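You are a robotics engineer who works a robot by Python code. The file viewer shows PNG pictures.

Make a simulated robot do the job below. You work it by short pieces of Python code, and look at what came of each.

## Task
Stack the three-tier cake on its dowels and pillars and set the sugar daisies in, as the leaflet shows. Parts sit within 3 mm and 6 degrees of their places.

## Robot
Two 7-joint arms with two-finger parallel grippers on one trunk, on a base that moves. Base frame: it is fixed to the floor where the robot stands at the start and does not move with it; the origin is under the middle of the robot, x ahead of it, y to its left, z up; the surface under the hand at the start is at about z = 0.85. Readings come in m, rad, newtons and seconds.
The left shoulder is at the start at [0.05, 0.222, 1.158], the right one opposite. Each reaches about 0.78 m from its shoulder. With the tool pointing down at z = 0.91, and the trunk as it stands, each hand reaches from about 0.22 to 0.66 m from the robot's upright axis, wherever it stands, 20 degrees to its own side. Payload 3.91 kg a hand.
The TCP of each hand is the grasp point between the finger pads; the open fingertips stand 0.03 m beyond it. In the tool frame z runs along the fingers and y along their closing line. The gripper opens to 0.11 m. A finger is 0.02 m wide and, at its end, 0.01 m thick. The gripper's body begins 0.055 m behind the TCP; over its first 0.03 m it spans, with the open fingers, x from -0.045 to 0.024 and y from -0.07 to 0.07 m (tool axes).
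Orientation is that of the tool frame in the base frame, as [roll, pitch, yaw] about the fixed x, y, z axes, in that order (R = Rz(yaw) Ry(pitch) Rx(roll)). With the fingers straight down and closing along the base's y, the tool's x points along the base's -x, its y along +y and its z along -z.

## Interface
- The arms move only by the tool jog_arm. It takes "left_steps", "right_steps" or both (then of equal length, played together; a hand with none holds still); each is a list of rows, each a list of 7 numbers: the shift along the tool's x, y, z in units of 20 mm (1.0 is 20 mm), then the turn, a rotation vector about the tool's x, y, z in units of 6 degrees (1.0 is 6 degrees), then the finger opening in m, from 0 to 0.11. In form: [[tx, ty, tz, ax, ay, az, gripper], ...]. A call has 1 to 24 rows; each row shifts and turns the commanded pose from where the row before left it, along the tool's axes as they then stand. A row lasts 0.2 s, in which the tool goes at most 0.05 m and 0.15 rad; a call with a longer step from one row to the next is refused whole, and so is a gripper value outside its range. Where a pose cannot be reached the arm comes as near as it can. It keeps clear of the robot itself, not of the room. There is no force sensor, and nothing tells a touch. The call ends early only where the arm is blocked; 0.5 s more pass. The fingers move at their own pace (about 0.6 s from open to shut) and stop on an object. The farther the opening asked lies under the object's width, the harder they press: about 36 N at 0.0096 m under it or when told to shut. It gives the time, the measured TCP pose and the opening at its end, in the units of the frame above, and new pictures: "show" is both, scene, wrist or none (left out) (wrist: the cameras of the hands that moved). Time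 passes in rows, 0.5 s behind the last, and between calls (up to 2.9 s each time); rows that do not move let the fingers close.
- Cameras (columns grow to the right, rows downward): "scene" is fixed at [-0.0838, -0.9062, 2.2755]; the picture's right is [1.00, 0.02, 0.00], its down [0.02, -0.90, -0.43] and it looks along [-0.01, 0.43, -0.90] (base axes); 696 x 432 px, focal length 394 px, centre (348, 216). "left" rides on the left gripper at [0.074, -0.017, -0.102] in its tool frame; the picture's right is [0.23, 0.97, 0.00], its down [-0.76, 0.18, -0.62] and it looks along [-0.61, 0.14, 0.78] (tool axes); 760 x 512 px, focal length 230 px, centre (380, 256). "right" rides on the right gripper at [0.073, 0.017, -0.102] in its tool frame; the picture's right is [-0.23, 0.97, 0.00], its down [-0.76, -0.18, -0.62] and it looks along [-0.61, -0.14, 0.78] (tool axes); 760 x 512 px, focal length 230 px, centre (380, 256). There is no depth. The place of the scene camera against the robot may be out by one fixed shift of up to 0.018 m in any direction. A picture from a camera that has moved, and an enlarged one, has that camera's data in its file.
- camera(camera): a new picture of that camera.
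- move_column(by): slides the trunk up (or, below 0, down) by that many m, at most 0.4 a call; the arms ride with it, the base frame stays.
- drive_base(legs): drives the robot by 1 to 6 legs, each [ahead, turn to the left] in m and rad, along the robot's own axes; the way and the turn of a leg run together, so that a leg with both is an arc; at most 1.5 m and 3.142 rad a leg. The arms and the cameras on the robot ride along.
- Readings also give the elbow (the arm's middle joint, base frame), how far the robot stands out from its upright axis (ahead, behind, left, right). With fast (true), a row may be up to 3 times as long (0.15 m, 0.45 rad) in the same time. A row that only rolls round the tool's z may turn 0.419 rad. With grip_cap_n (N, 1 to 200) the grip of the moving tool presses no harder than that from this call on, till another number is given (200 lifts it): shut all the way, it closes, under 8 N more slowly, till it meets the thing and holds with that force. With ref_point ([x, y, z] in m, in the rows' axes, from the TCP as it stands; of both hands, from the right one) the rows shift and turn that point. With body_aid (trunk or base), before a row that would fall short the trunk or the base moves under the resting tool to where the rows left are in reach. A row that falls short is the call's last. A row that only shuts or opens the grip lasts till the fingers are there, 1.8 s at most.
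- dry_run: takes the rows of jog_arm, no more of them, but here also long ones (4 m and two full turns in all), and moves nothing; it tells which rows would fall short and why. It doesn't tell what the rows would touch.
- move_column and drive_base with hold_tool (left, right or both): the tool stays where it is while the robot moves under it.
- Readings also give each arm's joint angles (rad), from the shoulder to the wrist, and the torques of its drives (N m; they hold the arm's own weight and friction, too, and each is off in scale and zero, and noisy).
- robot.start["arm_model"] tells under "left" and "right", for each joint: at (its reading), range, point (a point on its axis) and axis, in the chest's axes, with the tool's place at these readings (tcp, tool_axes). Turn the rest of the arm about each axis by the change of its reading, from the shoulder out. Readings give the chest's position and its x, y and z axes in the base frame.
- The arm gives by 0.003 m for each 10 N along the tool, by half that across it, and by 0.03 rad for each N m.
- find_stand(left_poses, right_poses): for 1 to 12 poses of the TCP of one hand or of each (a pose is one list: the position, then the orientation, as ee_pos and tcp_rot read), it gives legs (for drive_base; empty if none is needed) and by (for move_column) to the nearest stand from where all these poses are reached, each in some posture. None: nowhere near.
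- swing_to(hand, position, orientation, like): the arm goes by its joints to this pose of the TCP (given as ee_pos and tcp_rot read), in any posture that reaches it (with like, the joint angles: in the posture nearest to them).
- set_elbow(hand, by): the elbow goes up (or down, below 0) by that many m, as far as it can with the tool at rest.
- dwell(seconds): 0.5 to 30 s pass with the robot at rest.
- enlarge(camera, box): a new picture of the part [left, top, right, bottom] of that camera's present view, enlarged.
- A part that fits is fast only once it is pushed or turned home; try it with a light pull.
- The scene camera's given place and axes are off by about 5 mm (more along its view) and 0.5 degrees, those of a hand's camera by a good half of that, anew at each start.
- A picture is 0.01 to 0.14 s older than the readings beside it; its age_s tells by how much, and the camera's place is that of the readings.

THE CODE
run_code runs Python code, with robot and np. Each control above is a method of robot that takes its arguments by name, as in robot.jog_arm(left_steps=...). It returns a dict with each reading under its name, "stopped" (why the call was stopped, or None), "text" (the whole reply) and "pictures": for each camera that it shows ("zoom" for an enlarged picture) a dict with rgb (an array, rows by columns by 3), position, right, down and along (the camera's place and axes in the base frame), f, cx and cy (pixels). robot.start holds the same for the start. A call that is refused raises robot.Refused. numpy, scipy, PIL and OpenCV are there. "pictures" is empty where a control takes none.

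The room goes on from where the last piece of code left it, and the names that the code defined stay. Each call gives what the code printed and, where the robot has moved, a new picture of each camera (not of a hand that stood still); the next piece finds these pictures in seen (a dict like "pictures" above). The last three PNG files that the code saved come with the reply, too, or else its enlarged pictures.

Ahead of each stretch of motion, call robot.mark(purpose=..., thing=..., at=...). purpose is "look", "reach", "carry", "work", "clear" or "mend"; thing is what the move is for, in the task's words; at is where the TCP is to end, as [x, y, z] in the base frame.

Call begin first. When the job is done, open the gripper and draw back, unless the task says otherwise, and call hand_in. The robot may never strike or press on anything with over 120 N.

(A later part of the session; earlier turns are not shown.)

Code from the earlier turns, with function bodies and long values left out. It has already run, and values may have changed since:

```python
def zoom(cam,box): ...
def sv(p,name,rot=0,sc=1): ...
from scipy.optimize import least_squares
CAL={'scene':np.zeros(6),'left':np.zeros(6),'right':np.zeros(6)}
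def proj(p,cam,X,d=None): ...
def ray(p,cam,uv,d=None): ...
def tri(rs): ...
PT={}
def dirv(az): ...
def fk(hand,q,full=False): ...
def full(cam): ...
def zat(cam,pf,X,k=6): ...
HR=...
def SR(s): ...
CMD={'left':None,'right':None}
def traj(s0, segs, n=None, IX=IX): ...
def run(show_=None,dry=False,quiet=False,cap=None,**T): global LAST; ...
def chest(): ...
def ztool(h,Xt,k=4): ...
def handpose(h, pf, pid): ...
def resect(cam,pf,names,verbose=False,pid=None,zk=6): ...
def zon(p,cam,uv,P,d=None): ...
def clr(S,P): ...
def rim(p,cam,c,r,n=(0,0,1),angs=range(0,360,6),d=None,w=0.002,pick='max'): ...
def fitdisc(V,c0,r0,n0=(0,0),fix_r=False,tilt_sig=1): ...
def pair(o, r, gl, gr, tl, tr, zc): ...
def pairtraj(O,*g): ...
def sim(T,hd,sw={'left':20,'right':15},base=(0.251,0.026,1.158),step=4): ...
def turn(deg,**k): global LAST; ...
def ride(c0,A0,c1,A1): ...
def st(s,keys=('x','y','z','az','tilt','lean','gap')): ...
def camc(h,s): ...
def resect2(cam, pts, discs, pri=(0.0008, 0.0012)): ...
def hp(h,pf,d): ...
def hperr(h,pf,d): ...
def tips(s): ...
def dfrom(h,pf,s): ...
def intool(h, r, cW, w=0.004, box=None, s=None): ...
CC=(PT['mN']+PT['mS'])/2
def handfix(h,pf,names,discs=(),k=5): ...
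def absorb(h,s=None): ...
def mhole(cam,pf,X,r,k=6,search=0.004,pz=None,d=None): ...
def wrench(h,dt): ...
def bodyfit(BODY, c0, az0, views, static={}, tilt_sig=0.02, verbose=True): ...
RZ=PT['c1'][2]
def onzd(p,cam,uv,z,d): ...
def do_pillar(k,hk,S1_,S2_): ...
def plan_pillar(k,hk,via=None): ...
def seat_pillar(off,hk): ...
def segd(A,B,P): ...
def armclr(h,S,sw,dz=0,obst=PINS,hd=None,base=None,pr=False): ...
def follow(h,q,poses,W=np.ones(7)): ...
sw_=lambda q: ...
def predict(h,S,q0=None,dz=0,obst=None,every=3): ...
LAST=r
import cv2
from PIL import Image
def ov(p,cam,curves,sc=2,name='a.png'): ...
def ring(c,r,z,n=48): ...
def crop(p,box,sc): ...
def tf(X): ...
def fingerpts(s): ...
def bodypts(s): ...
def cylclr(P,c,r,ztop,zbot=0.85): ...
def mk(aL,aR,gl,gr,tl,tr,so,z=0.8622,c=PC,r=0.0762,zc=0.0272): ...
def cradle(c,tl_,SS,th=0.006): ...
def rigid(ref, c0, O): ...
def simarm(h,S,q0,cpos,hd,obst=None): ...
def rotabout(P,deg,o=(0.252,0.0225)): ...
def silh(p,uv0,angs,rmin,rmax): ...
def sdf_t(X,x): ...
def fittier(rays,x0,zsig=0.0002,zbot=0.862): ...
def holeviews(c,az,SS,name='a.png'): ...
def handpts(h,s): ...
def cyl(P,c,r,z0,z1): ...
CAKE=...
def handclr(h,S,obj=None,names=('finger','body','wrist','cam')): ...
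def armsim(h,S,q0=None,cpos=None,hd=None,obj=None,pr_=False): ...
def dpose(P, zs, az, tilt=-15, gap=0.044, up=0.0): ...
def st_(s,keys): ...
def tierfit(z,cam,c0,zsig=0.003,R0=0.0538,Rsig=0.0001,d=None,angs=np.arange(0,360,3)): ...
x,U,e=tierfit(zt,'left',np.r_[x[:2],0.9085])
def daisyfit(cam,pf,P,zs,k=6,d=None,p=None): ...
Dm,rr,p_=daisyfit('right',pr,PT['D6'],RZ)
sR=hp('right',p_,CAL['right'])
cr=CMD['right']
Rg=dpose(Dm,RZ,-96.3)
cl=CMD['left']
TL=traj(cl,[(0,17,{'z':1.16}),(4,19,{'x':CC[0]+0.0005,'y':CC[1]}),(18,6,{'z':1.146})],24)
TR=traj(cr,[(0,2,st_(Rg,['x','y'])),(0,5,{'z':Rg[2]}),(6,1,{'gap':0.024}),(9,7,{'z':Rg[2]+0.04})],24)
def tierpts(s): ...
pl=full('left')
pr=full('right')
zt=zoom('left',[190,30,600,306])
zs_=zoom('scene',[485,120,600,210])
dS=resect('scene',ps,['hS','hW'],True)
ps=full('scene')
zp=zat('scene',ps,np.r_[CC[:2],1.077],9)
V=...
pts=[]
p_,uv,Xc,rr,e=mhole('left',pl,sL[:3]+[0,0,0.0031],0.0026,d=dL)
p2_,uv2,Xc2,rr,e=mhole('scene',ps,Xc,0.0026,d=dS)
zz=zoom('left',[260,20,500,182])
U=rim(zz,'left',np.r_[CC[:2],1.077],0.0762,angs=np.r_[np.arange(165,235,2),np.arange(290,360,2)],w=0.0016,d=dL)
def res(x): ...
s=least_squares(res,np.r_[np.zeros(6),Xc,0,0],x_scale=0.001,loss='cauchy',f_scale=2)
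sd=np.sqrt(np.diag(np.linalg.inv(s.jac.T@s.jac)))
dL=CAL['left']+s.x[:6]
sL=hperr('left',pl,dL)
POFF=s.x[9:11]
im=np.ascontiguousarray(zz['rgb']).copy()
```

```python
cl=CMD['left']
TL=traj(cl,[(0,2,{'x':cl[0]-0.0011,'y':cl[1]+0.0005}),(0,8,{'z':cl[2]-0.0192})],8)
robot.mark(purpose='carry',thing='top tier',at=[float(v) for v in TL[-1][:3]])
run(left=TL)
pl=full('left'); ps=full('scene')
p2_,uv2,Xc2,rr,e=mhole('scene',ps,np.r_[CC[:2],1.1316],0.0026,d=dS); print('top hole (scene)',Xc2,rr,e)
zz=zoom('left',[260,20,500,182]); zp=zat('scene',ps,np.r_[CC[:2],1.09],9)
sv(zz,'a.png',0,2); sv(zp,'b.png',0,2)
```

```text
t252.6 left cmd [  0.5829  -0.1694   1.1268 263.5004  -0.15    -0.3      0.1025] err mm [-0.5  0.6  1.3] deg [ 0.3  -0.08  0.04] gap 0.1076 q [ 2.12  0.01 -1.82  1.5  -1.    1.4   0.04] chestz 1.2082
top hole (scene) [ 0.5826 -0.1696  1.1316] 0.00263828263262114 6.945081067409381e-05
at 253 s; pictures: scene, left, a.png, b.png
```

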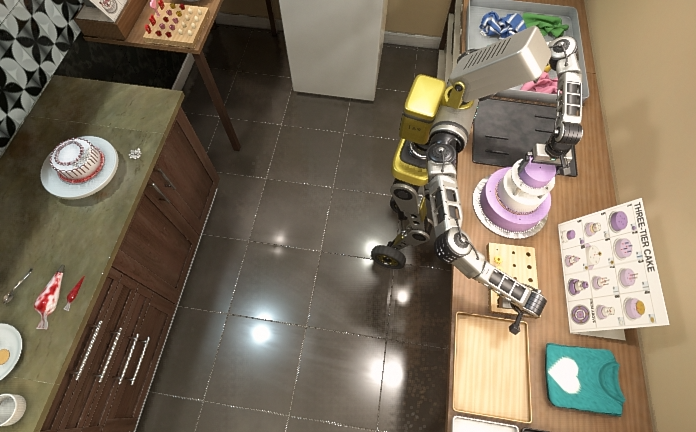

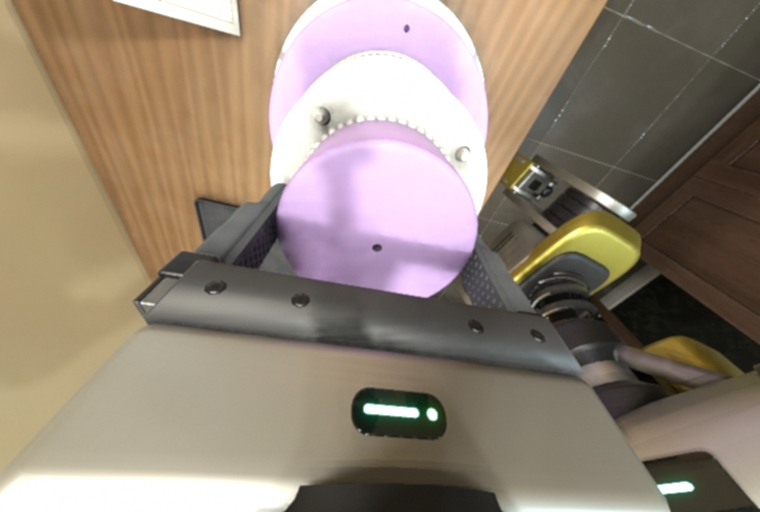

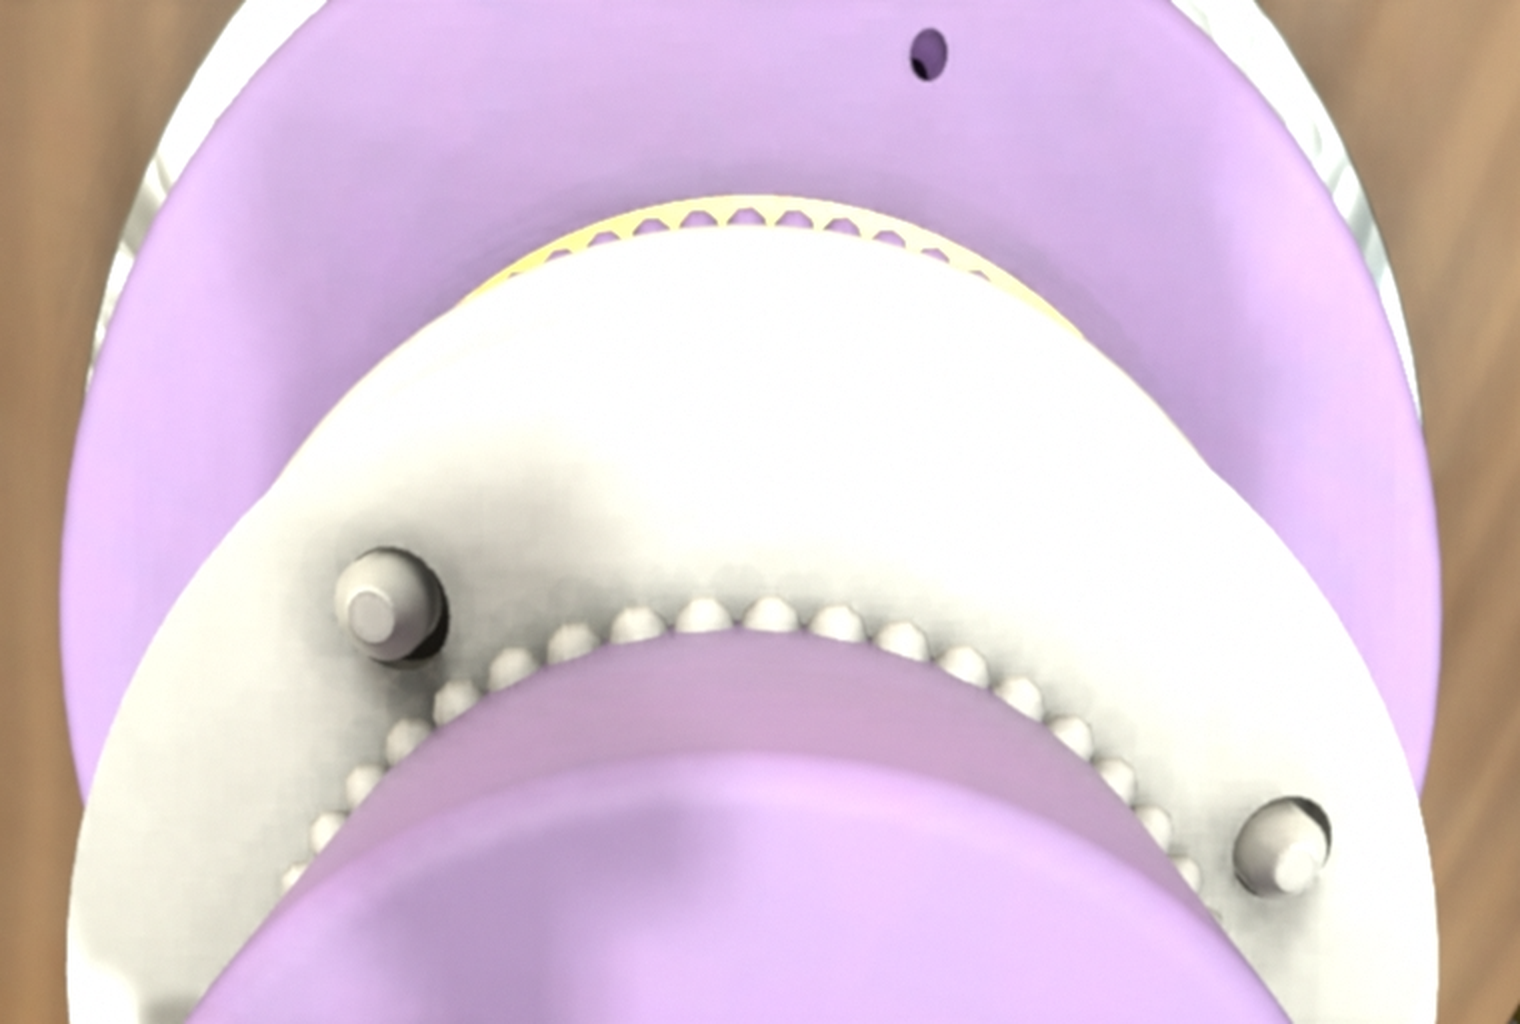

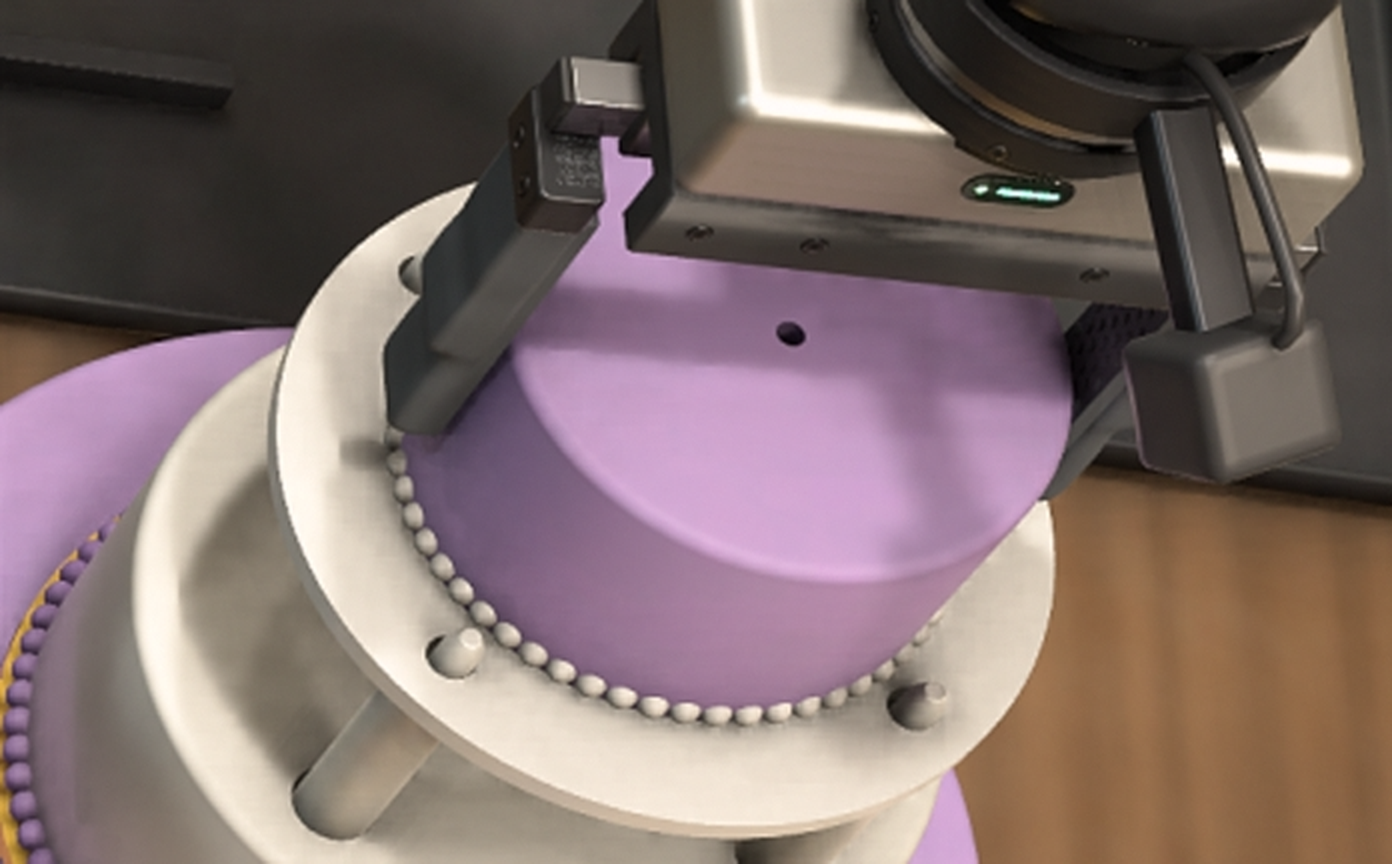

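```python
CAKE['top']=((0.5826,-0.1696),0.0538,1.077,1.1316)
cl=CMD['left']; cr=CMD['right']
l1=cl[:2]-0.03*dirv(cl[3]+0.3)[:2]
TL=traj(cl,[(0,1,{'gap':0.11}),(2,5,{'x':l1[0],'y':l1[1]}),(4,8,{'z':1.19}),(6,16,{'x':0.66,'y':0.19}),(8,15,{'tilt':42,'az':258,'lean':0})],24)
Sh=dpose(PT['hS'],0.9407,-96.7,gap=0.024,up=0.036)
Sh[:3]-=np.array([-0.0011,0.0003,0.0005])
TR=traj(cr,[(3,11,{'z':Sh[2]+0.012}),(6,17,st_(Sh,['x','y','az'])),(18,6,{'z':Sh[2]})],24)
handclr('left',TL[6:]); handclr('right',TR[12:]); armsim('left',TL); QR=armsim('right',TR)
Sd=Sh.copy(); Sd[2]-=0.036; Sd[6]=0.042; handclr('right',np.linspace(Sh,Sd,4))
print('hand-hand',min(np.linalg.norm(np.vstack(handpts('left',a))[::7,None]-np.vstack(handpts('right',b))[None,::7],axis=2).min() for a,b in zip(TL[::2],TR[::2])))
print(run(left=TL,right=TR,dry=True))
sv(zp,'a.png')
```

```text
left {'finger': (0.0057, 'top', 0.0), 'body': (0.0694, 'top', 0.0), 'wrist': (0.1294, 'top', 0.0), 'cam': (0.0964, 'top', 0.0)}
   right {'finger': (0.0134, 'white', 10.0), 'body': (0.0078, 'plate', 10.0), 'wrist': (0.0482, 'top', 11.0), 'cam': (0.1185, 'plate', 11.0)}
   l axis clr 0.185(row 0.0) sw 31->-15 margin 0.40(j4 row 15.0) maxdq 0.16 q [ 2.17  1.58 -1.73  2.   -0.79  1.51 -0.87] elbow [0.49 0.49 1.22]
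   r axis clr 0.126(row 22.5) sw 19->16 margin 0.45(j3 row 0.0) maxdq 0.09 q [ 1.9   0.9  -2.04  1.92 -1.23  1.15  2.22] elbow [ 0.32 -0.47  1.26]
   right {'finger': (0.0015, 'base', 3.0), 'body': (0.0078, 'plate', 0.0), 'wrist': (0.032, 'plate', 3.0), 'cam': (0.1168, 'plate', 2.0)}
hand-hand 0.35767623339244414
dry 24 every row is in reach
True
at 253 s; pictures: scene, a.png
```

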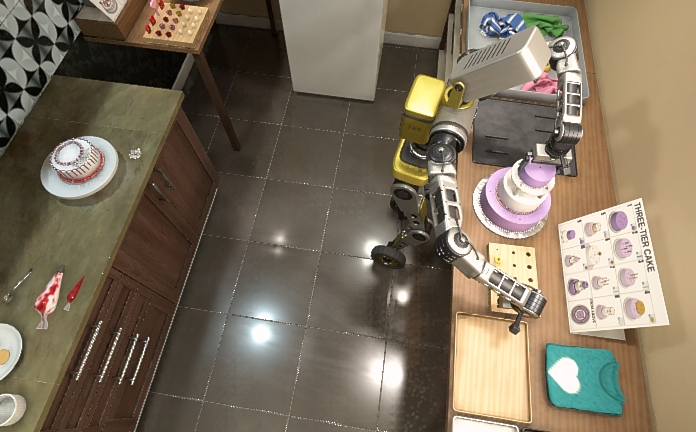

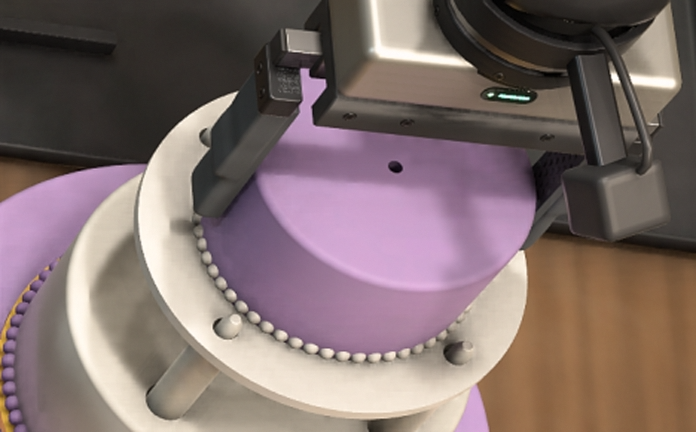

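```python
robot.mark(purpose='carry',thing='sugar daisy (south hole), left hand clearing the top tier',at=[float(v) for v in Sh[:3]])
run(left=TL,right=TR)
pl=full('left'); pr=full('right'); ps=full('scene')
p2_,uv2,Xc2,rr,e=mhole('scene',ps,np.r_[CC[:2],1.1316],0.0026,d=dS); print('top hole (scene)',Xc2,rr,e)
zr=ztool('right',[0.005,0,0.05],6); sv(zr,'a.png',0,2)
```

```text
t257.7 left cmd [  0.66   0.19   1.19 258.    42.     0.     0.11] err mm [-2.7  0.1 -0.4] deg [0.01 0.06 0.44] gap 0.1099 q [ 2.14  1.59 -1.71  2.02 -0.8   1.5  -0.86] chestz 1.2115
t257.7 right cmd [  0.5712  -0.2835   1.0098 -96.7    -15.       0.       0.024 ] err mm [-1.5  0.   0.3] deg [ 0.04  0.22 -0.15] gap 0.0278 q [ 1.87  0.92 -2.01  1.93 -1.25  1.16  2.23] chestz 1.2115
top hole (scene) [ 0.5828 -0.1693  1.1316] 0.0026159592214775405 9.67269716988595e-05
at 258 s; pictures: scene, right, left, a.png
```

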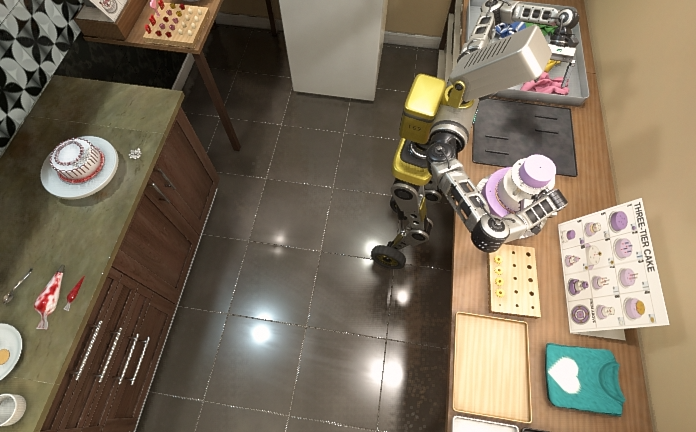

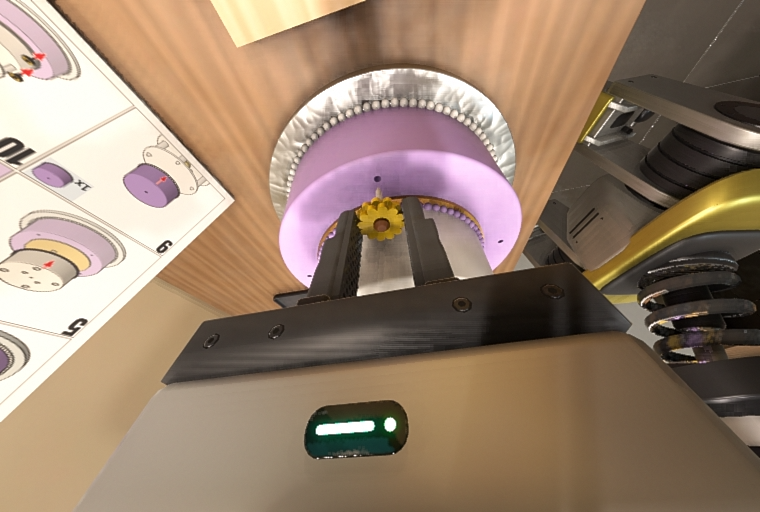

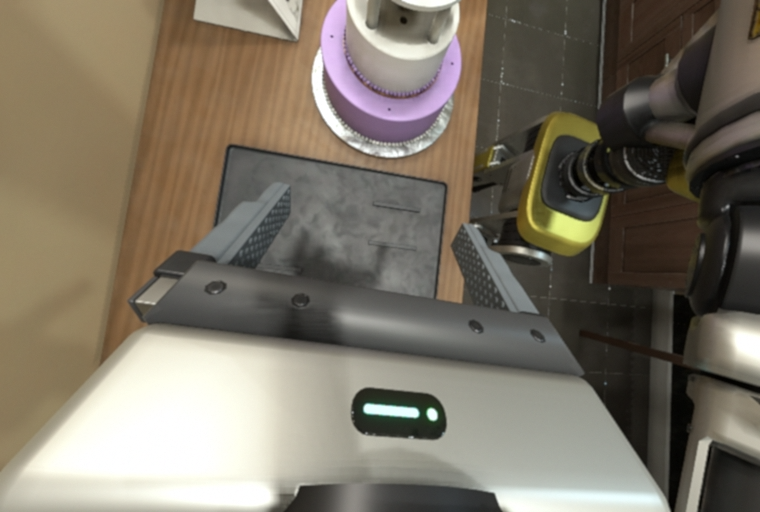

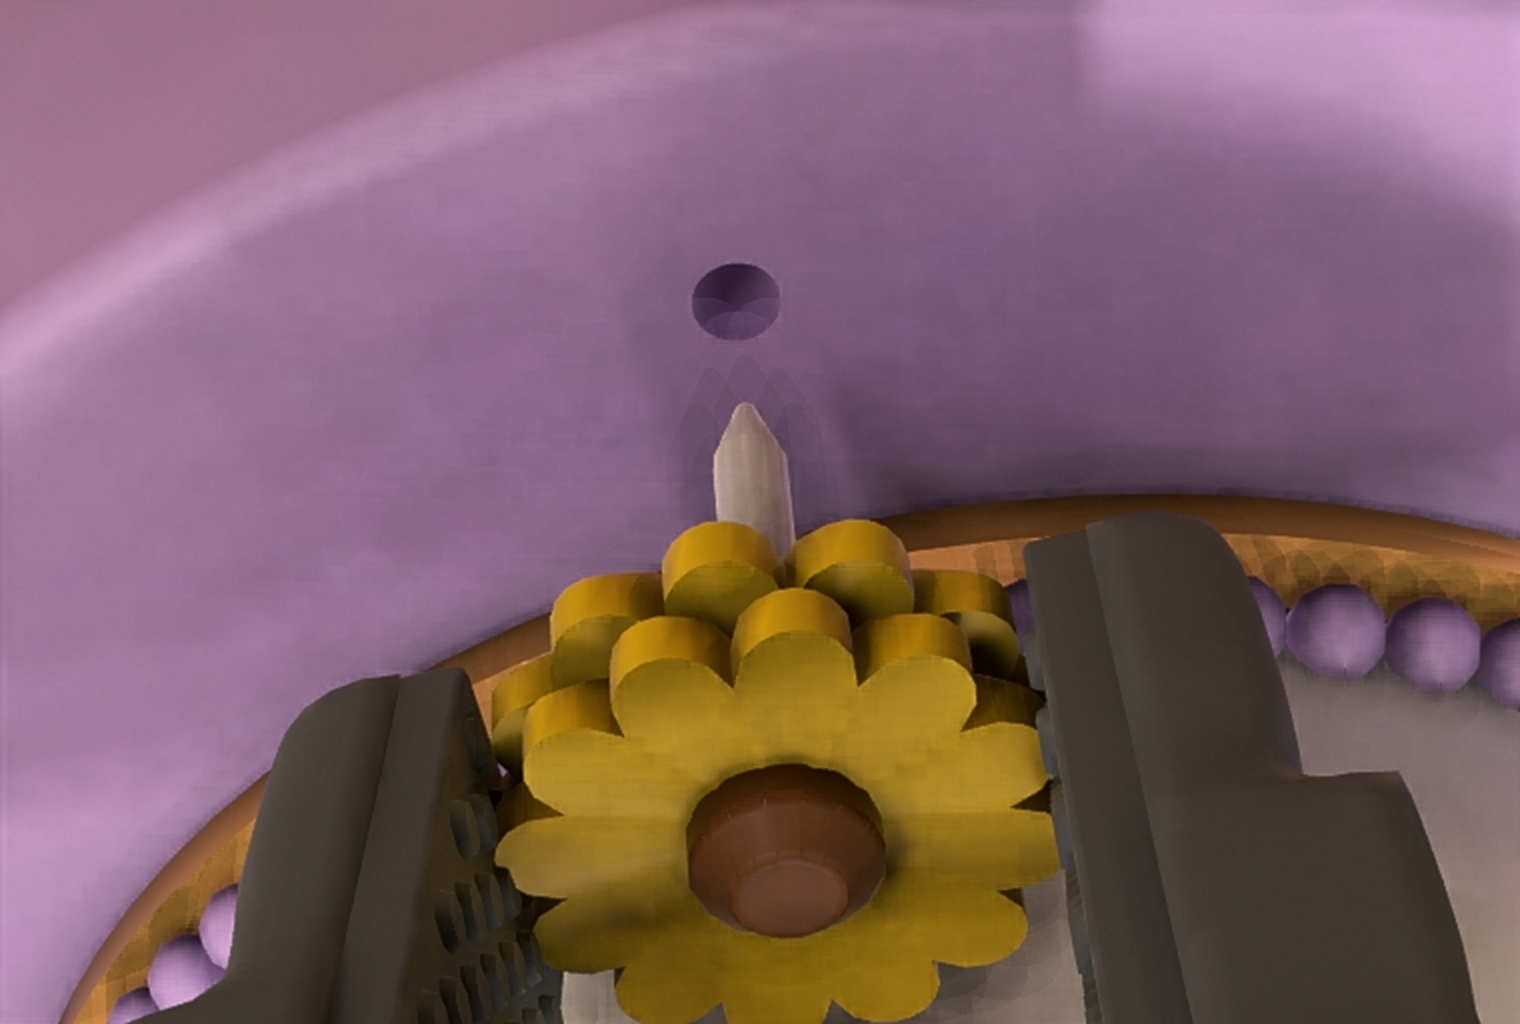

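```python
def dcheck(hole,names,up,name='a.png',L=0.025):
    pf=full('right'); H=PT[hole]
    d=resect('right',pf,names,True); s=hperr('right',pf,d)
    z=ztool('right',[0.005,0,0.05] if CMD['right'][4]<-5 else [0.0,0,0.045],6)
    zb=s[2]-(dpose(H,0,0,s[4])[2])   # height of the head's underside
    Pd=s[:2]+0.027*np.sin(np.radians(s[4]))*dirv(s[3])[:2]
    Dm,rr,_=daisyfit('right',pf,Pd,zb,d=d,p=z)
    p_,uv,Xc,r2,e=mhole('right',pf,H,HR[hole],d=d,pz=z,search=0.003)
    im=np.ascontiguousarray(z['rgb']).copy()
    for X in [np.r_[Dm[:2],zb-t] for t in np.arange(0.012,L+1e-4,0.001)]+[Dm]:
        u=proj(z,'right',X,d); cv2.circle(im,(int(u[0]),int(u[1])),1,(255,0,0),-1)
    for X in ring(Dm,0.015,zb+0.0115,24)+ring(Dm,0.0026,H[2],12):
        u=proj(z,'right',np.array(X),d); cv2.circle(im,(int(u[0]),int(u[1])),1,(0,255,0),-1)
    Image.fromarray(im).resize((1140,768),Image.BICUBIC).save(name)
    off=(Dm-Xc)[:2]; print('head underside above surface mm',round((zb-H[2])*1e3,1),'offset mm',np.round(off*1e3,2),'in hand mm',np.round((Dm[:2]-Pd)*1e3,2),'brown r',round(rr,4),'hole r',round(r2,4))
    return off,zb-H[2],z,d,Dm,zb
off,hgt,z,d,Dm,zb=dcheck('hS',['hS','hE','hW'],0.036)
o,v=ray(z,'right',(745.5/2,402/2),d); t=((Dm[:2]-o[:2])@v[:2])/(v[:2]@v[:2]); Xt=o+t*v; print('tip',(Xt[:2]-Dm[:2])*1e3,'L',zb-Xt[2])
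```

```text
right ['hS', 'hE', 'hW'] d [-0.7282  0.1699  0.3365 -1.208   0.1738  0.0741] rms 0.57
right true-cmd [-1.    0.35  0.38 -0.02  0.11 -0.1 ]
head underside above surface mm 35.9 offset mm [0.23 0.31] in hand mm [0.15 0.35] brown r 0.005 hole r 0.0028
tip [-0.1317  0.0358] L 0.026459466900443762
at 258 s; pictures: a.png
```

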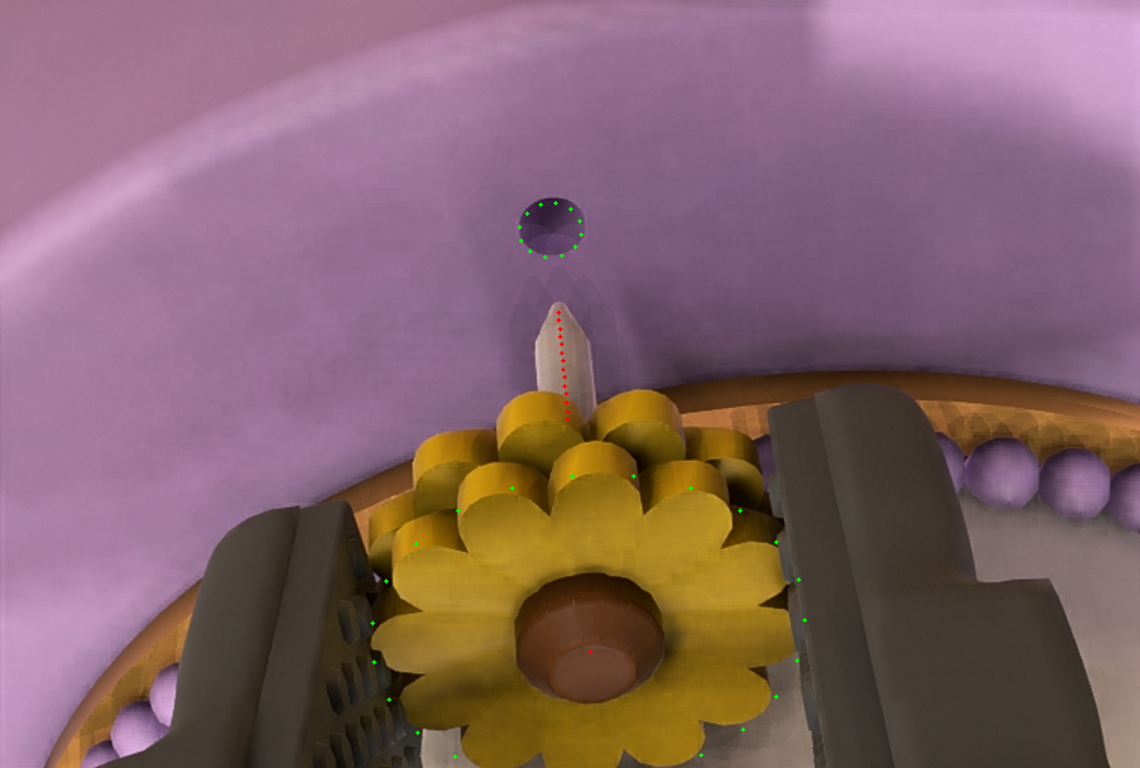

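```python
def dinsert(off,hgt,thing,gap=0.042):
    c=CMD['right']; S=traj(c,[(0,2,dict(x=c[0]-off[0],y=c[1]-off[1])),(0,9,dict(z=c[2]-hgt-0.0002)),(10,1,dict(gap=gap))])
    robot.mark(purpose='carry',thing=thing,at=[float(v) for v in S[-1][:3]]); run(right=S)
def dseat(hole,names,name='a.png'):
    pf=full('right'); H=PT[hole]; d=resect('right',pf,names,True); z=zat('right',pf,H+[0,0,0.006],5)
    Dm,rr,_=daisyfit('right',pf,H,H[2],d=d,p=z); print('seated daisy - hole mm',np.round((Dm-H)[:2]*1e3,2),'brown r',round(rr,4)); sv(z,name)
dinsert(off,hgt,'sugar daisy (south hole)')
dseat('hS',['hE','hW'])
```

```text
t260.2 right cmd [  0.571   -0.2838   0.9736 -96.7    -15.       0.       0.042 ] err mm [-1.4  1.1  1.5] deg [ 0.04  0.22 -0.26] gap 0.042 q [ 1.8   0.9  -2.04  1.91 -1.31  1.09  2.22] chestz 1.2115
right [] d [0. 0. 0. 0. 0. 0.] rms 0.00
seated daisy - hole mm [-0.38 -1.43] brown r 0.005
at 260 s; pictures: scene, right, a.png
```

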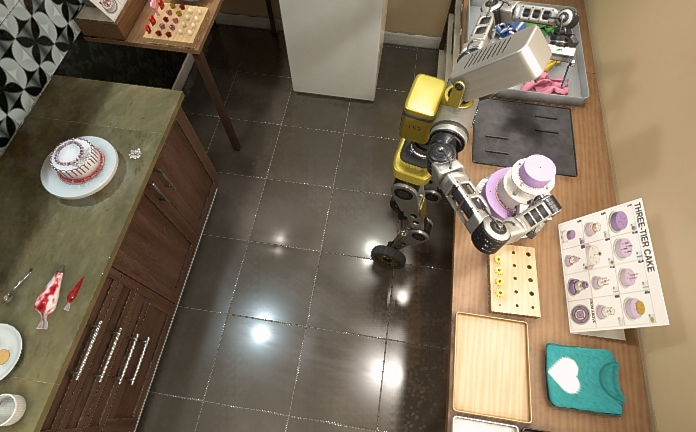

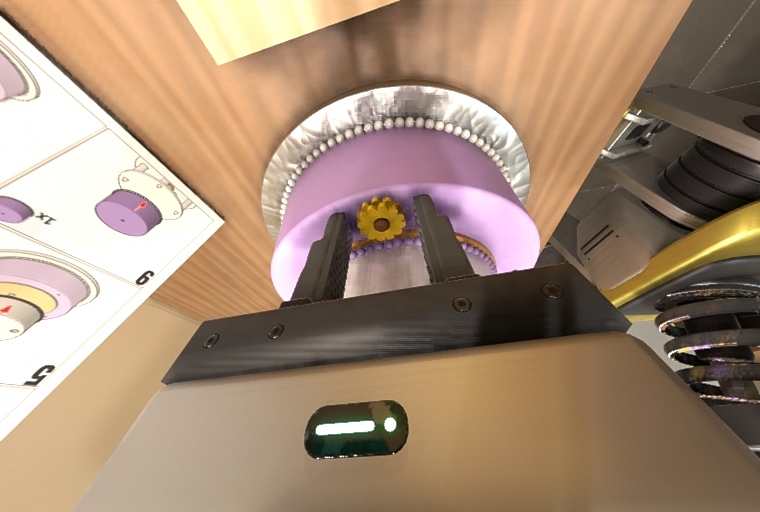

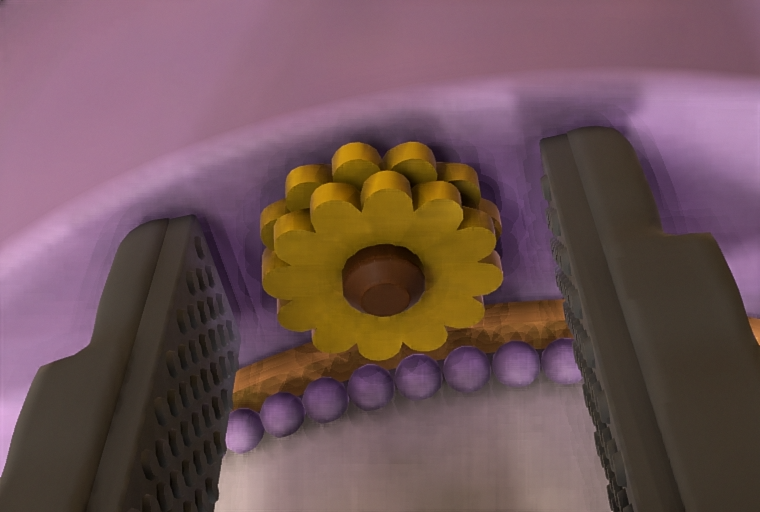

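```python
BR=np.array([-0.0012,0.0003,0.0007]); DOF=np.array([0.0002,0.0006,0])
def topick(cr,D,az,tilt,n=17,outd=None,zmid=1.01):
    G=dpose(PT[D]+DOF,RZ,az,tilt); G[:3]-=BR
    return G
cr=CMD['right']; G=topick(cr,'D5',-96.3,-15)
T1=traj(cr,[(0,5,{'z':1.005}),(1,13,st_(G,['x','y','az'])),(7,11,{'z':G[2]}),(4,8,{'gap':0.044}),(19,1,{'gap':0.024})],21)
DS={'dS':(PT['hS'],0.015,0.94,0.955)}
handclr('right',T1[:12],{**CAKE,**DS}); Q1=armsim('right',T1)
Eh=dpose(PT['hE'],0.9407,-6.3,gap=0.024,up=0.036); Eh[:3]-=BR
T2=traj(T1[-1],[(0,13,{'z':Eh[2]+0.01}),(3,16,{'x':Eh[0]+0.02}),(4,19,{'y':Eh[1]}),(3,19,{'az':Eh[3]}),(19,5,{'x':Eh[0],'z':Eh[2]})],24)
handclr('right',T2[8:],{**CAKE,**DS}); Q2=armsim('right',T2,Q1[-1])
Ed=Eh.copy(); Ed[2]-=0.036; Ed[6]=0.042; handclr('right',np.linspace(Eh,Ed,3)); Q3=armsim('right',np.linspace(Eh,Ed,4),Q2[-1])
cpos,A=chest(); print(np.round(cpos+fk('right',Q3[-1],True)[2]@A.T,3))
for s in T2[:8]: print(np.round(s,4))
sv(zr,'a.png')
```

```text
right {'finger': (0.0044, 'base', 0.0), 'body': (0.0159, 'plate', 0.0), 'wrist': (0.0341, 'plate', 0.0), 'cam': (0.1173, 'plate', 0.0)}
   r axis clr 0.117(row 0.0) sw 16->22 margin 0.45(j3 row 16.5) maxdq 0.11 q [ 1.68  1.27 -2.12  1.34 -1.16  1.22  1.26] elbow [ 0.23 -0.5   1.21]
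   right {'finger': (0.0144, 'white', 15.0), 'body': (0.0088, 'plate', 15.0), 'wrist': (0.0498, 'top', 15.0), 'cam': (0.1195, 'plate', 15.0), 'leaf': (0.053, 'cam', 10.0)}
   r axis clr 0.092(row 22.5) sw 21->19 margin 0.37(j6 row 17.5) maxdq 0.11 q [ 1.7   0.13 -1.89  1.06 -1.14  1.58  0.64] elbow [ 0.49 -0.32  1.24]
   right {'finger': (0.0013, 'base', 2.0), 'body': (0.0088, 'plate', 0.0), 'leaf': (0.059, 'cam', 2.0), 'wrist': (0.0327, 'plate', 2.0), 'cam': (0.1179, 'plate', 1.5)}
   r axis clr 0.067(row 2.5) sw 19->19 margin 0.43(j6 row 0.0) maxdq 0.02 q [ 1.64  0.11 -1.92  1.04 -1.17  1.53  0.62] elbow [ 0.5  -0.32  1.23]
[[ 0.244 -0.139  1.212]
 [ 0.222 -0.2    1.212]
 [ 0.302 -0.239  1.218]
 [ 0.497 -0.315  1.226]
 [ 0.584 -0.286  1.207]
 [ 0.747 -0.189  1.157]
 [ 0.733 -0.187  1.104]]
[  0.4759  -0.5499   0.9151 -96.3    -15.       0.       0.024 ]
[  0.4759  -0.5499   0.9196 -96.3    -15.       0.       0.024 ]
[  0.4759  -0.5499   0.9268 -96.3    -15.       0.       0.024 ]
[  0.4782  -0.5499   0.9364 -95.6863 -15.       0.       0.024 ]
[  0.4851  -0.5474   0.9477 -93.8618 -15.       0.       0.024 ]
[  0.4962  -0.54     0.9601 -90.8763 -15.       0.       0.024 ]
[  0.5113  -0.5278   0.9729 -86.8113 -15.       0.       0.024 ]
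[  0.5296  -0.5113   0.9853 -81.7777 -15.       0.       0.024 ]
at 260 s; pictures: a.png
```

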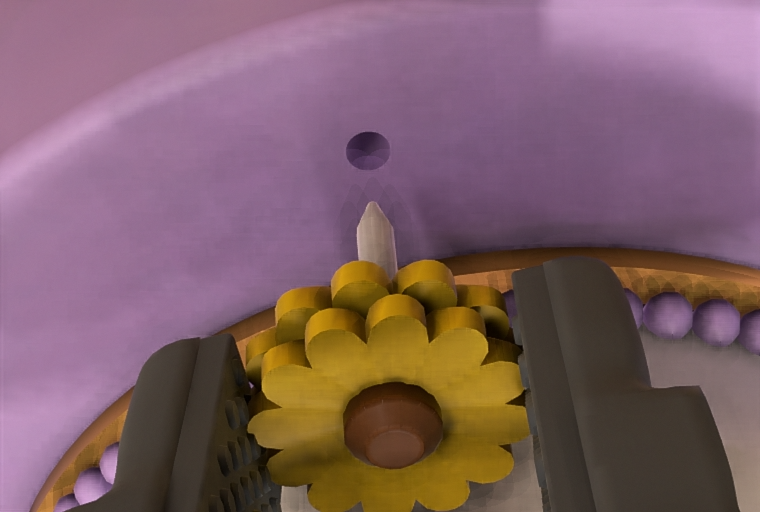

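```python
def liftok(S,s0):
    m=S[:,2]-s0[2]<0.030; return np.linalg.norm(S[m,:2]-s0[:2],axis=1).max()<0.0004
T2=traj(T1[-1],[(0,5,{'z':T1[-1][2]+0.036}),(2,12,{'z':Eh[2]+0.01}),(4,15,{'x':Eh[0]+0.02}),(5,18,{'y':Eh[1]}),(4,18,{'az':Eh[3]}),(19,5,{'x':Eh[0],'z':Eh[2]})],24)
assert liftok(T2,T1[-1]); handclr('right',T2[8:],{**CAKE,**DS})
robot.mark(purpose='reach',thing='sugar daisy',at=[float(v) for v in G[:3]])
run(right=T1)
assert 0.026<LAST['right_finger_gap']<0.031
assert run(right=T2,dry=True)
robot.mark(purpose='carry',thing='sugar daisy (east hole)',at=[float(v) for v in Eh[:3]])
run(right=T2)
off,hgt,z,d,Dm,zb=dcheck('hE',['hE','hN','hS'],0.036)
print(LAST['right_elbow'],LAST['right_joint torques']); Ed=CMD['right'].copy(); Ed[2]-=0.036; armsim('right',np.linspace(CMD['right'],Ed,4))
sv(zoom('scene',[465,130,600,250]),'b.png')
```

```text
right {'finger': (0.0144, 'white', 15.0), 'body': (0.0088, 'plate', 15.0), 'wrist': (0.0498, 'top', 15.0), 'cam': (0.1195, 'plate', 15.0), 'leaf': (0.053, 'cam', 10.0)}
t264.8 right cmd [  0.4759  -0.5499   0.9135 -96.3    -15.       0.       0.024 ] err mm [ 0.6 -0.3  0.7] deg [0.27 0.05 0.09] gap 0.0281 q [ 1.67  1.28 -2.1   1.35 -1.17  1.22  1.26] chestz 1.2098
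dry 24 every row is in reach
t269.9 right cmd [  0.6979  -0.1833   1.0096  -6.3    -15.       0.       0.024 ] err mm [-2.   2.6  0.9] deg [-0.    0.05  0.38] gap 0.0281 q [ 1.7   0.14 -1.87  1.08 -1.15  1.59  0.65] chestz 1.2104
right ['hE', 'hN'] d [-0.9159 -0.4826 -0.2112  0.0891 -0.1209 -0.3516] rms 0.12
right true-cmd [0.14 1.27 0.75 0.13 0.02 0.29]
head underside above surface mm 36.1 offset mm [0.49 1.68] in hand mm [-0.85  0.71] brown r 0.0049 hole r 0.0028
[0.4926, -0.322, 1.2422] [14.37, 2.04, 7.66, -1.82, 0.21, 0.16, 0.08]
   r axis clr 0.067(row 2.5) sw 18->18 margin 0.43(j6 row 0.0) maxdq 0.02 q [ 1.64  0.12 -1.9   1.05 -1.19  1.53  0.63] elbow [ 0.5  -0.32  1.22]
at 270 s; pictures: scene, right, a.png, b.png
```

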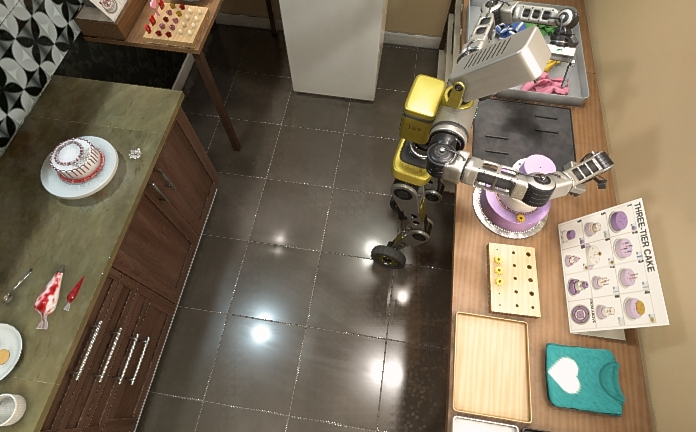

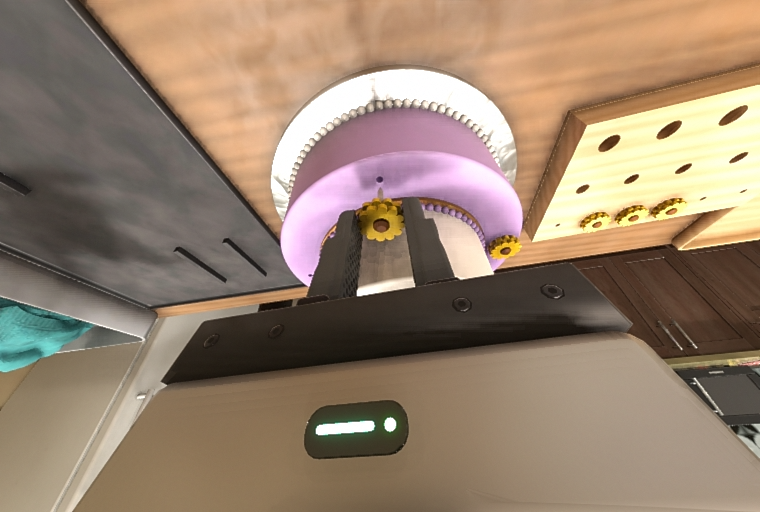

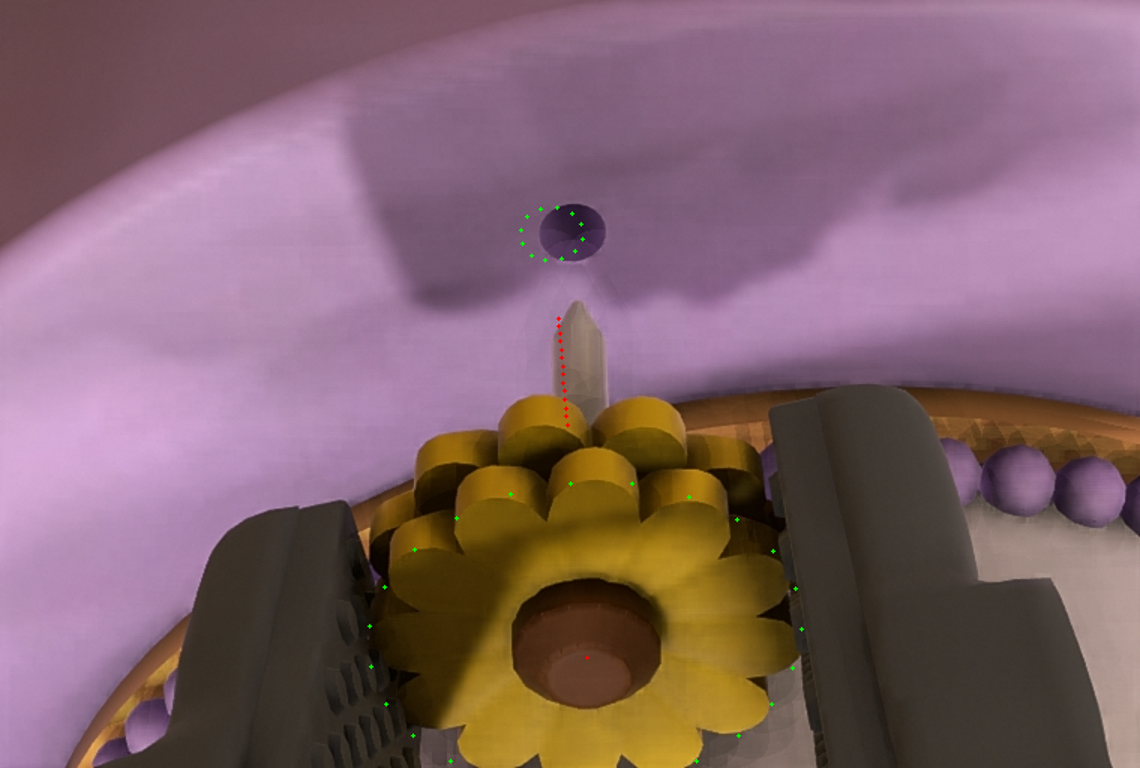

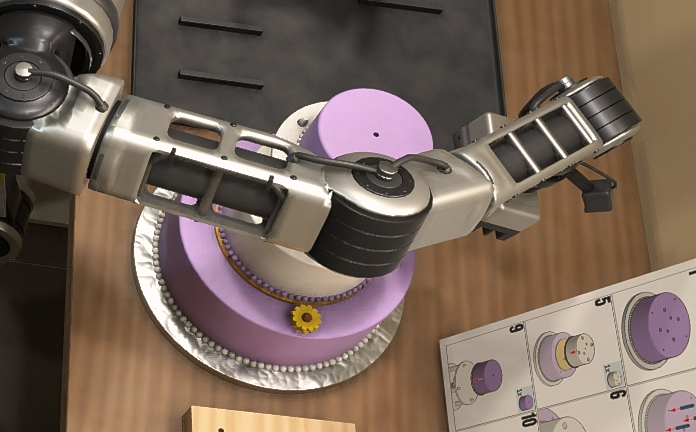

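```python
dinsert(np.array([0.0007,0.0007]),hgt,'sugar daisy (east hole)')
print(LAST['right_joint torques'])
dseat('hE',['hN'])
ps=full('scene'); p2_,uv2,Xc2,rr,e=mhole('scene',ps,np.r_[CC[:2],1.1316],0.0026,d=dS); print('top hole (scene)',Xc2,rr,e)
Dm,rr,p_=daisyfit('scene',ps,PT['hS'],0.9407,d=dS); print('S daisy',(Dm-PT['hS'])[:2]*1e3,rr)
```

```text
t272.4 right cmd [  0.6972  -0.184    0.9733  -6.3    -15.       0.       0.042 ] err mm [-0.5 -1.5  0.3] deg [-0.06  0.16  0.21] gap 0.0421 q [ 1.64  0.13 -1.9   1.06 -1.19  1.53  0.64] chestz 1.2104
[13.83, 0.82, 6.51, -1.39, 0.05, 0.21, 0.12]
right [] d [0. 0. 0. 0. 0. 0.] rms 0.00
seated daisy - hole mm [-1.9   0.04] brown r 0.0052
top hole (scene) [ 0.5827 -0.1694  1.1316] 0.002616866937776263 9.226727736185792e-05
S daisy [-0.3164 -1.2772] 0.004197813156768016
at 272 s; pictures: scene, right, a.png
```

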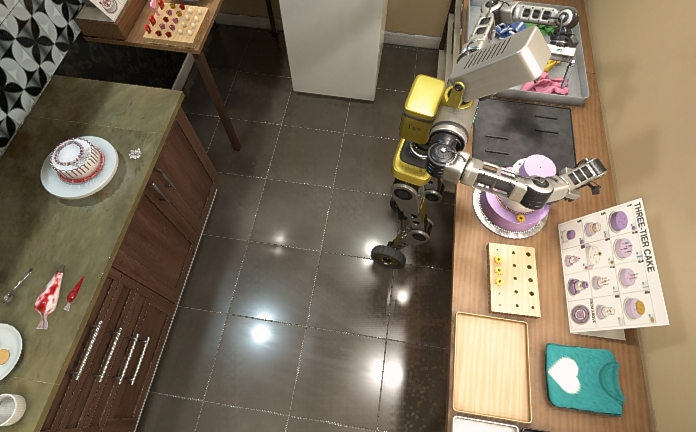

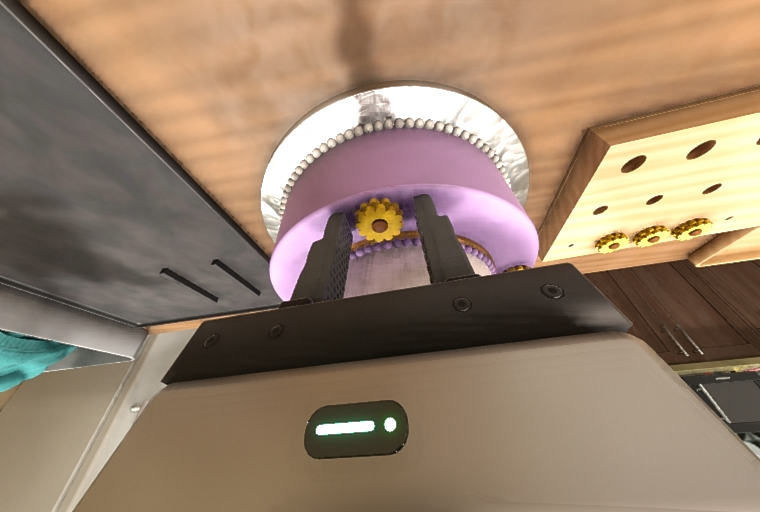

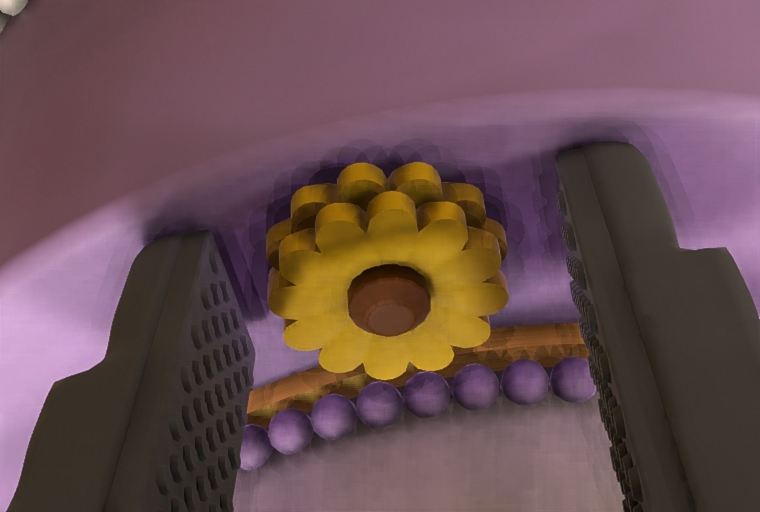

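```python
DS['dE']=(PT['hE'],0.015,0.94,0.955); OBJ={**CAKE,**DS}
cpos,A=chest(); hd=np.degrees(np.arctan2(A[1,0],A[0,0])); BACK=0.12; sh=BACK*dirv(hd); cp2=cpos-sh; print(hd,cp2)
cr=CMD['right']
G4=dpose(PT['D4']+DOF,RZ,83.7,-15); H4=G4.copy(); H4[2]=0.975; H4[:3]+=sh
T1=traj(cr,[(0,5,{'z':1.01}),(0,6,{'x':cr[0]+0.015}),(3,19,{'y':H4[1]}),(8,15,{'x':H4[0]}),(5,19,{'az':H4[3]}),(14,10,{'z':H4[2]}),(6,8,{'gap':0.044})],24)
print('out'); handclr('right',T1[1:],OBJ); Q=armsim('right',T1)
H4b=T1[-1].copy(); H4b[:3]-=sh
print('pick'); Q=armsim('right',np.linspace(H4b,G4,5),Q[-1],cp2,hd)
def toN(G):
    Nh=dpose(PT['hN'],0.9407,83.7,gap=0.024,up=0.036)
    s0=G.copy(); s0[2]+=0.036; s0[6]=0.024
    return traj(s0,[(0,8,{'z':Nh[2]+0.012}),(0,8,{'x':0.40}),(0,18,{'y':Nh[1]+0.022}),(12,11,{'x':Nh[0]}),(19,5,{'y':Nh[1],'z':Nh[2]})],24),Nh
TN,Nh=toN(G4); print('toN',np.linalg.norm(np.diff(TN[:,:3],axis=0),axis=1).max()); handclr('right',TN[4:],OBJ); Q=armsim('right',TN,Q[-1],cp2,hd)
Nd=Nh.copy(); Nd[2]-=0.036; Q=armsim('right',np.linspace(Nh,Nd,3),Q[-1],cp2,hd)
G3=dpose(PT['D3']+DOF,RZ,83.7,0)
TB_=traj(Nd,[(0,4,{'z':1.01}),(1,5,{'y':Nh[1]+0.022}),(2,11,{'x':0.40}),(7,17,{'y':G3[1]}),(16,8,{'x':G3[0]}),(12,12,{'tilt':0}),(17,7,{'z':0.95})],24)
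print('N->D3',np.linalg.norm(np.diff(TB_[:,:3],axis=0),axis=1).max()); handclr('right',TB_[1:],OBJ); Q=armsim('right',TB_,Q[-1],cp2,hd)
Th=dpose(PT['top']*0+[0.5827,-0.1694,0],1.1316,83.7,0,0.024,0.036)
TT=traj(G3,[(0,18,{'z':Th[2]+0.01}),(5,17,st_(Th,['x','y'])),(19,5,{'z':Th[2]})],24)
print('top'); handclr('right',TT[4:],OBJ); Q=armsim('right',TT,Q[-1],cp2,hd)
G2=dpose(PT['D2']+DOF,RZ,83.7,-15)
TD=traj(TT[-1],[(0,14,st_(G2,['x','y'])),(5,17,{'z':G2[2],'tilt':-15})],24)
print('top->D2'); handclr('right',TD[4:],OBJ); Q=armsim('right',TD,Q[-1],cp2,hd)
Wh=dpose(PT['hW'],0.9407,173.7,gap=0.024,up=0.036)
TW=traj(G2,[(0,5,{'z':G2[2]+0.036}),(2,10,{'z':Wh[2]+0.01}),(4,11,{'x':Wh[0]-0.035}),(6,16,{'y':Wh[1]}),(4,18,{'az':Wh[3]}),(18,6,{'x':Wh[0],'z':Wh[2]})],24)
print('W'); handclr('right',TW[6:],OBJ); Q=armsim('right',TW,Q[-1],cp2,hd)
sv(zr,'a.png')
```

```text
-19.877369582584485 [0.1379 0.0674 1.2104]
out
   right {'finger': (0.0061, 'dE', 0.0), 'body': (0.017, 'plate', 0.5), 'leaf': (0.047, 'cam', 7.0), 'wrist': (0.0432, 'plate', 0.0), 'cam': (0.121, 'plate', 0.0)}
   r axis clr 0.072(row 0.0) sw 18->19 margin 0.36(j6 row 8.5) maxdq 0.15 q [ 1.77  0.94 -2.05  1.39 -1.66  1.33 -1.34] elbow [ 0.32 -0.48  1.24]
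pick
   r axis clr 0.217(row 3.5) sw 19->23 margin 0.49(j3 row 3.5) maxdq 0.03 q [ 1.64  0.9  -2.08  1.33 -1.69  1.2  -1.31] elbow [ 0.22 -0.43  1.21]
toN 0.03987718509511806
   right {'finger': (0.0135, 'white', 19.0), 'body': (0.0078, 'plate', 19.0), 'wrist': (0.0477, 'top', 19.0), 'cam': (0.0559, 'plate', 3.5)}
   r axis clr 0.096(row 22.5) sw 20->19 margin 0.28(j2 row 20.5) maxdq 0.14 q [ 1.71 -0.11 -1.85  1.14 -1.46  1.58 -0.59] elbow [ 0.4  -0.21  1.25]
   r axis clr 0.072(row 1.5) sw 19->19 margin 0.28(j2 row 1.5) maxdq 0.03 q [ 1.65 -0.12 -1.89  1.12 -1.5   1.53 -0.58] elbow [ 0.4  -0.21  1.23]
N->D3 0.039164460066951845
   right {'finger': (0.0156, 'white', 0.0), 'body': (0.0132, 'plate', 0.0), 'wrist': (0.0467, 'plate', 0.0), 'cam': (0.0536, 'plate', 14.0)}
   r axis clr 0.080(row 0.0) sw 19->18 margin 0.28(j2 row 1.5) maxdq 0.17 q [ 1.69  0.95 -2.    1.33 -1.42  1.26 -1.46] elbow [ 0.21 -0.44  1.22]
top
   right {'finger': (0.038, 'top', 19.0), 'body': (0.1117, 'top', 8.5), 'wrist': (0.1533, 'top', 7.0), 'cam': (0.0955, 'top', 6.0)}
   r axis clr 0.232(row 0.0) sw 20->18 margin 0.28(j6 row 15.5) maxdq 0.07 q [ 2.07  0.28 -1.77  1.2  -1.11  1.69 -0.9 ] elbow [ 0.33 -0.3   1.35]
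top->D2
   right {'finger': (0.0386, 'top', 0.0), 'body': (0.0832, 'base', 19.0), 'wrist': (0.0912, 'plate', 17.0), 'cam': (0.0354, 'dS', 19.0)}
   r axis clr 0.136(row 21.5) sw 18->23 margin 0.29(j6 row 4.5) maxdq 0.07 q [ 1.68  0.82 -2.11  1.53 -1.72  1.23 -1.04] elbow [ 0.24 -0.43  1.22]
W
   right {'finger': (0.0151, 'white', 17.0), 'body': (0.0078, 'plate', 17.0), 'wrist': (0.0472, 'top', 17.0), 'cam': (0.0495, 'plate', 0.0)}
   r axis clr 0.125(row 22.5) sw 22->18 margin 0.23(j4 row 16.5) maxdq 0.09 q [ 1.88  0.62 -1.96  2.16 -1.74  1.19 -1.82] elbow [ 0.28 -0.39  1.28]
at 272 s; pictures: a.png
```

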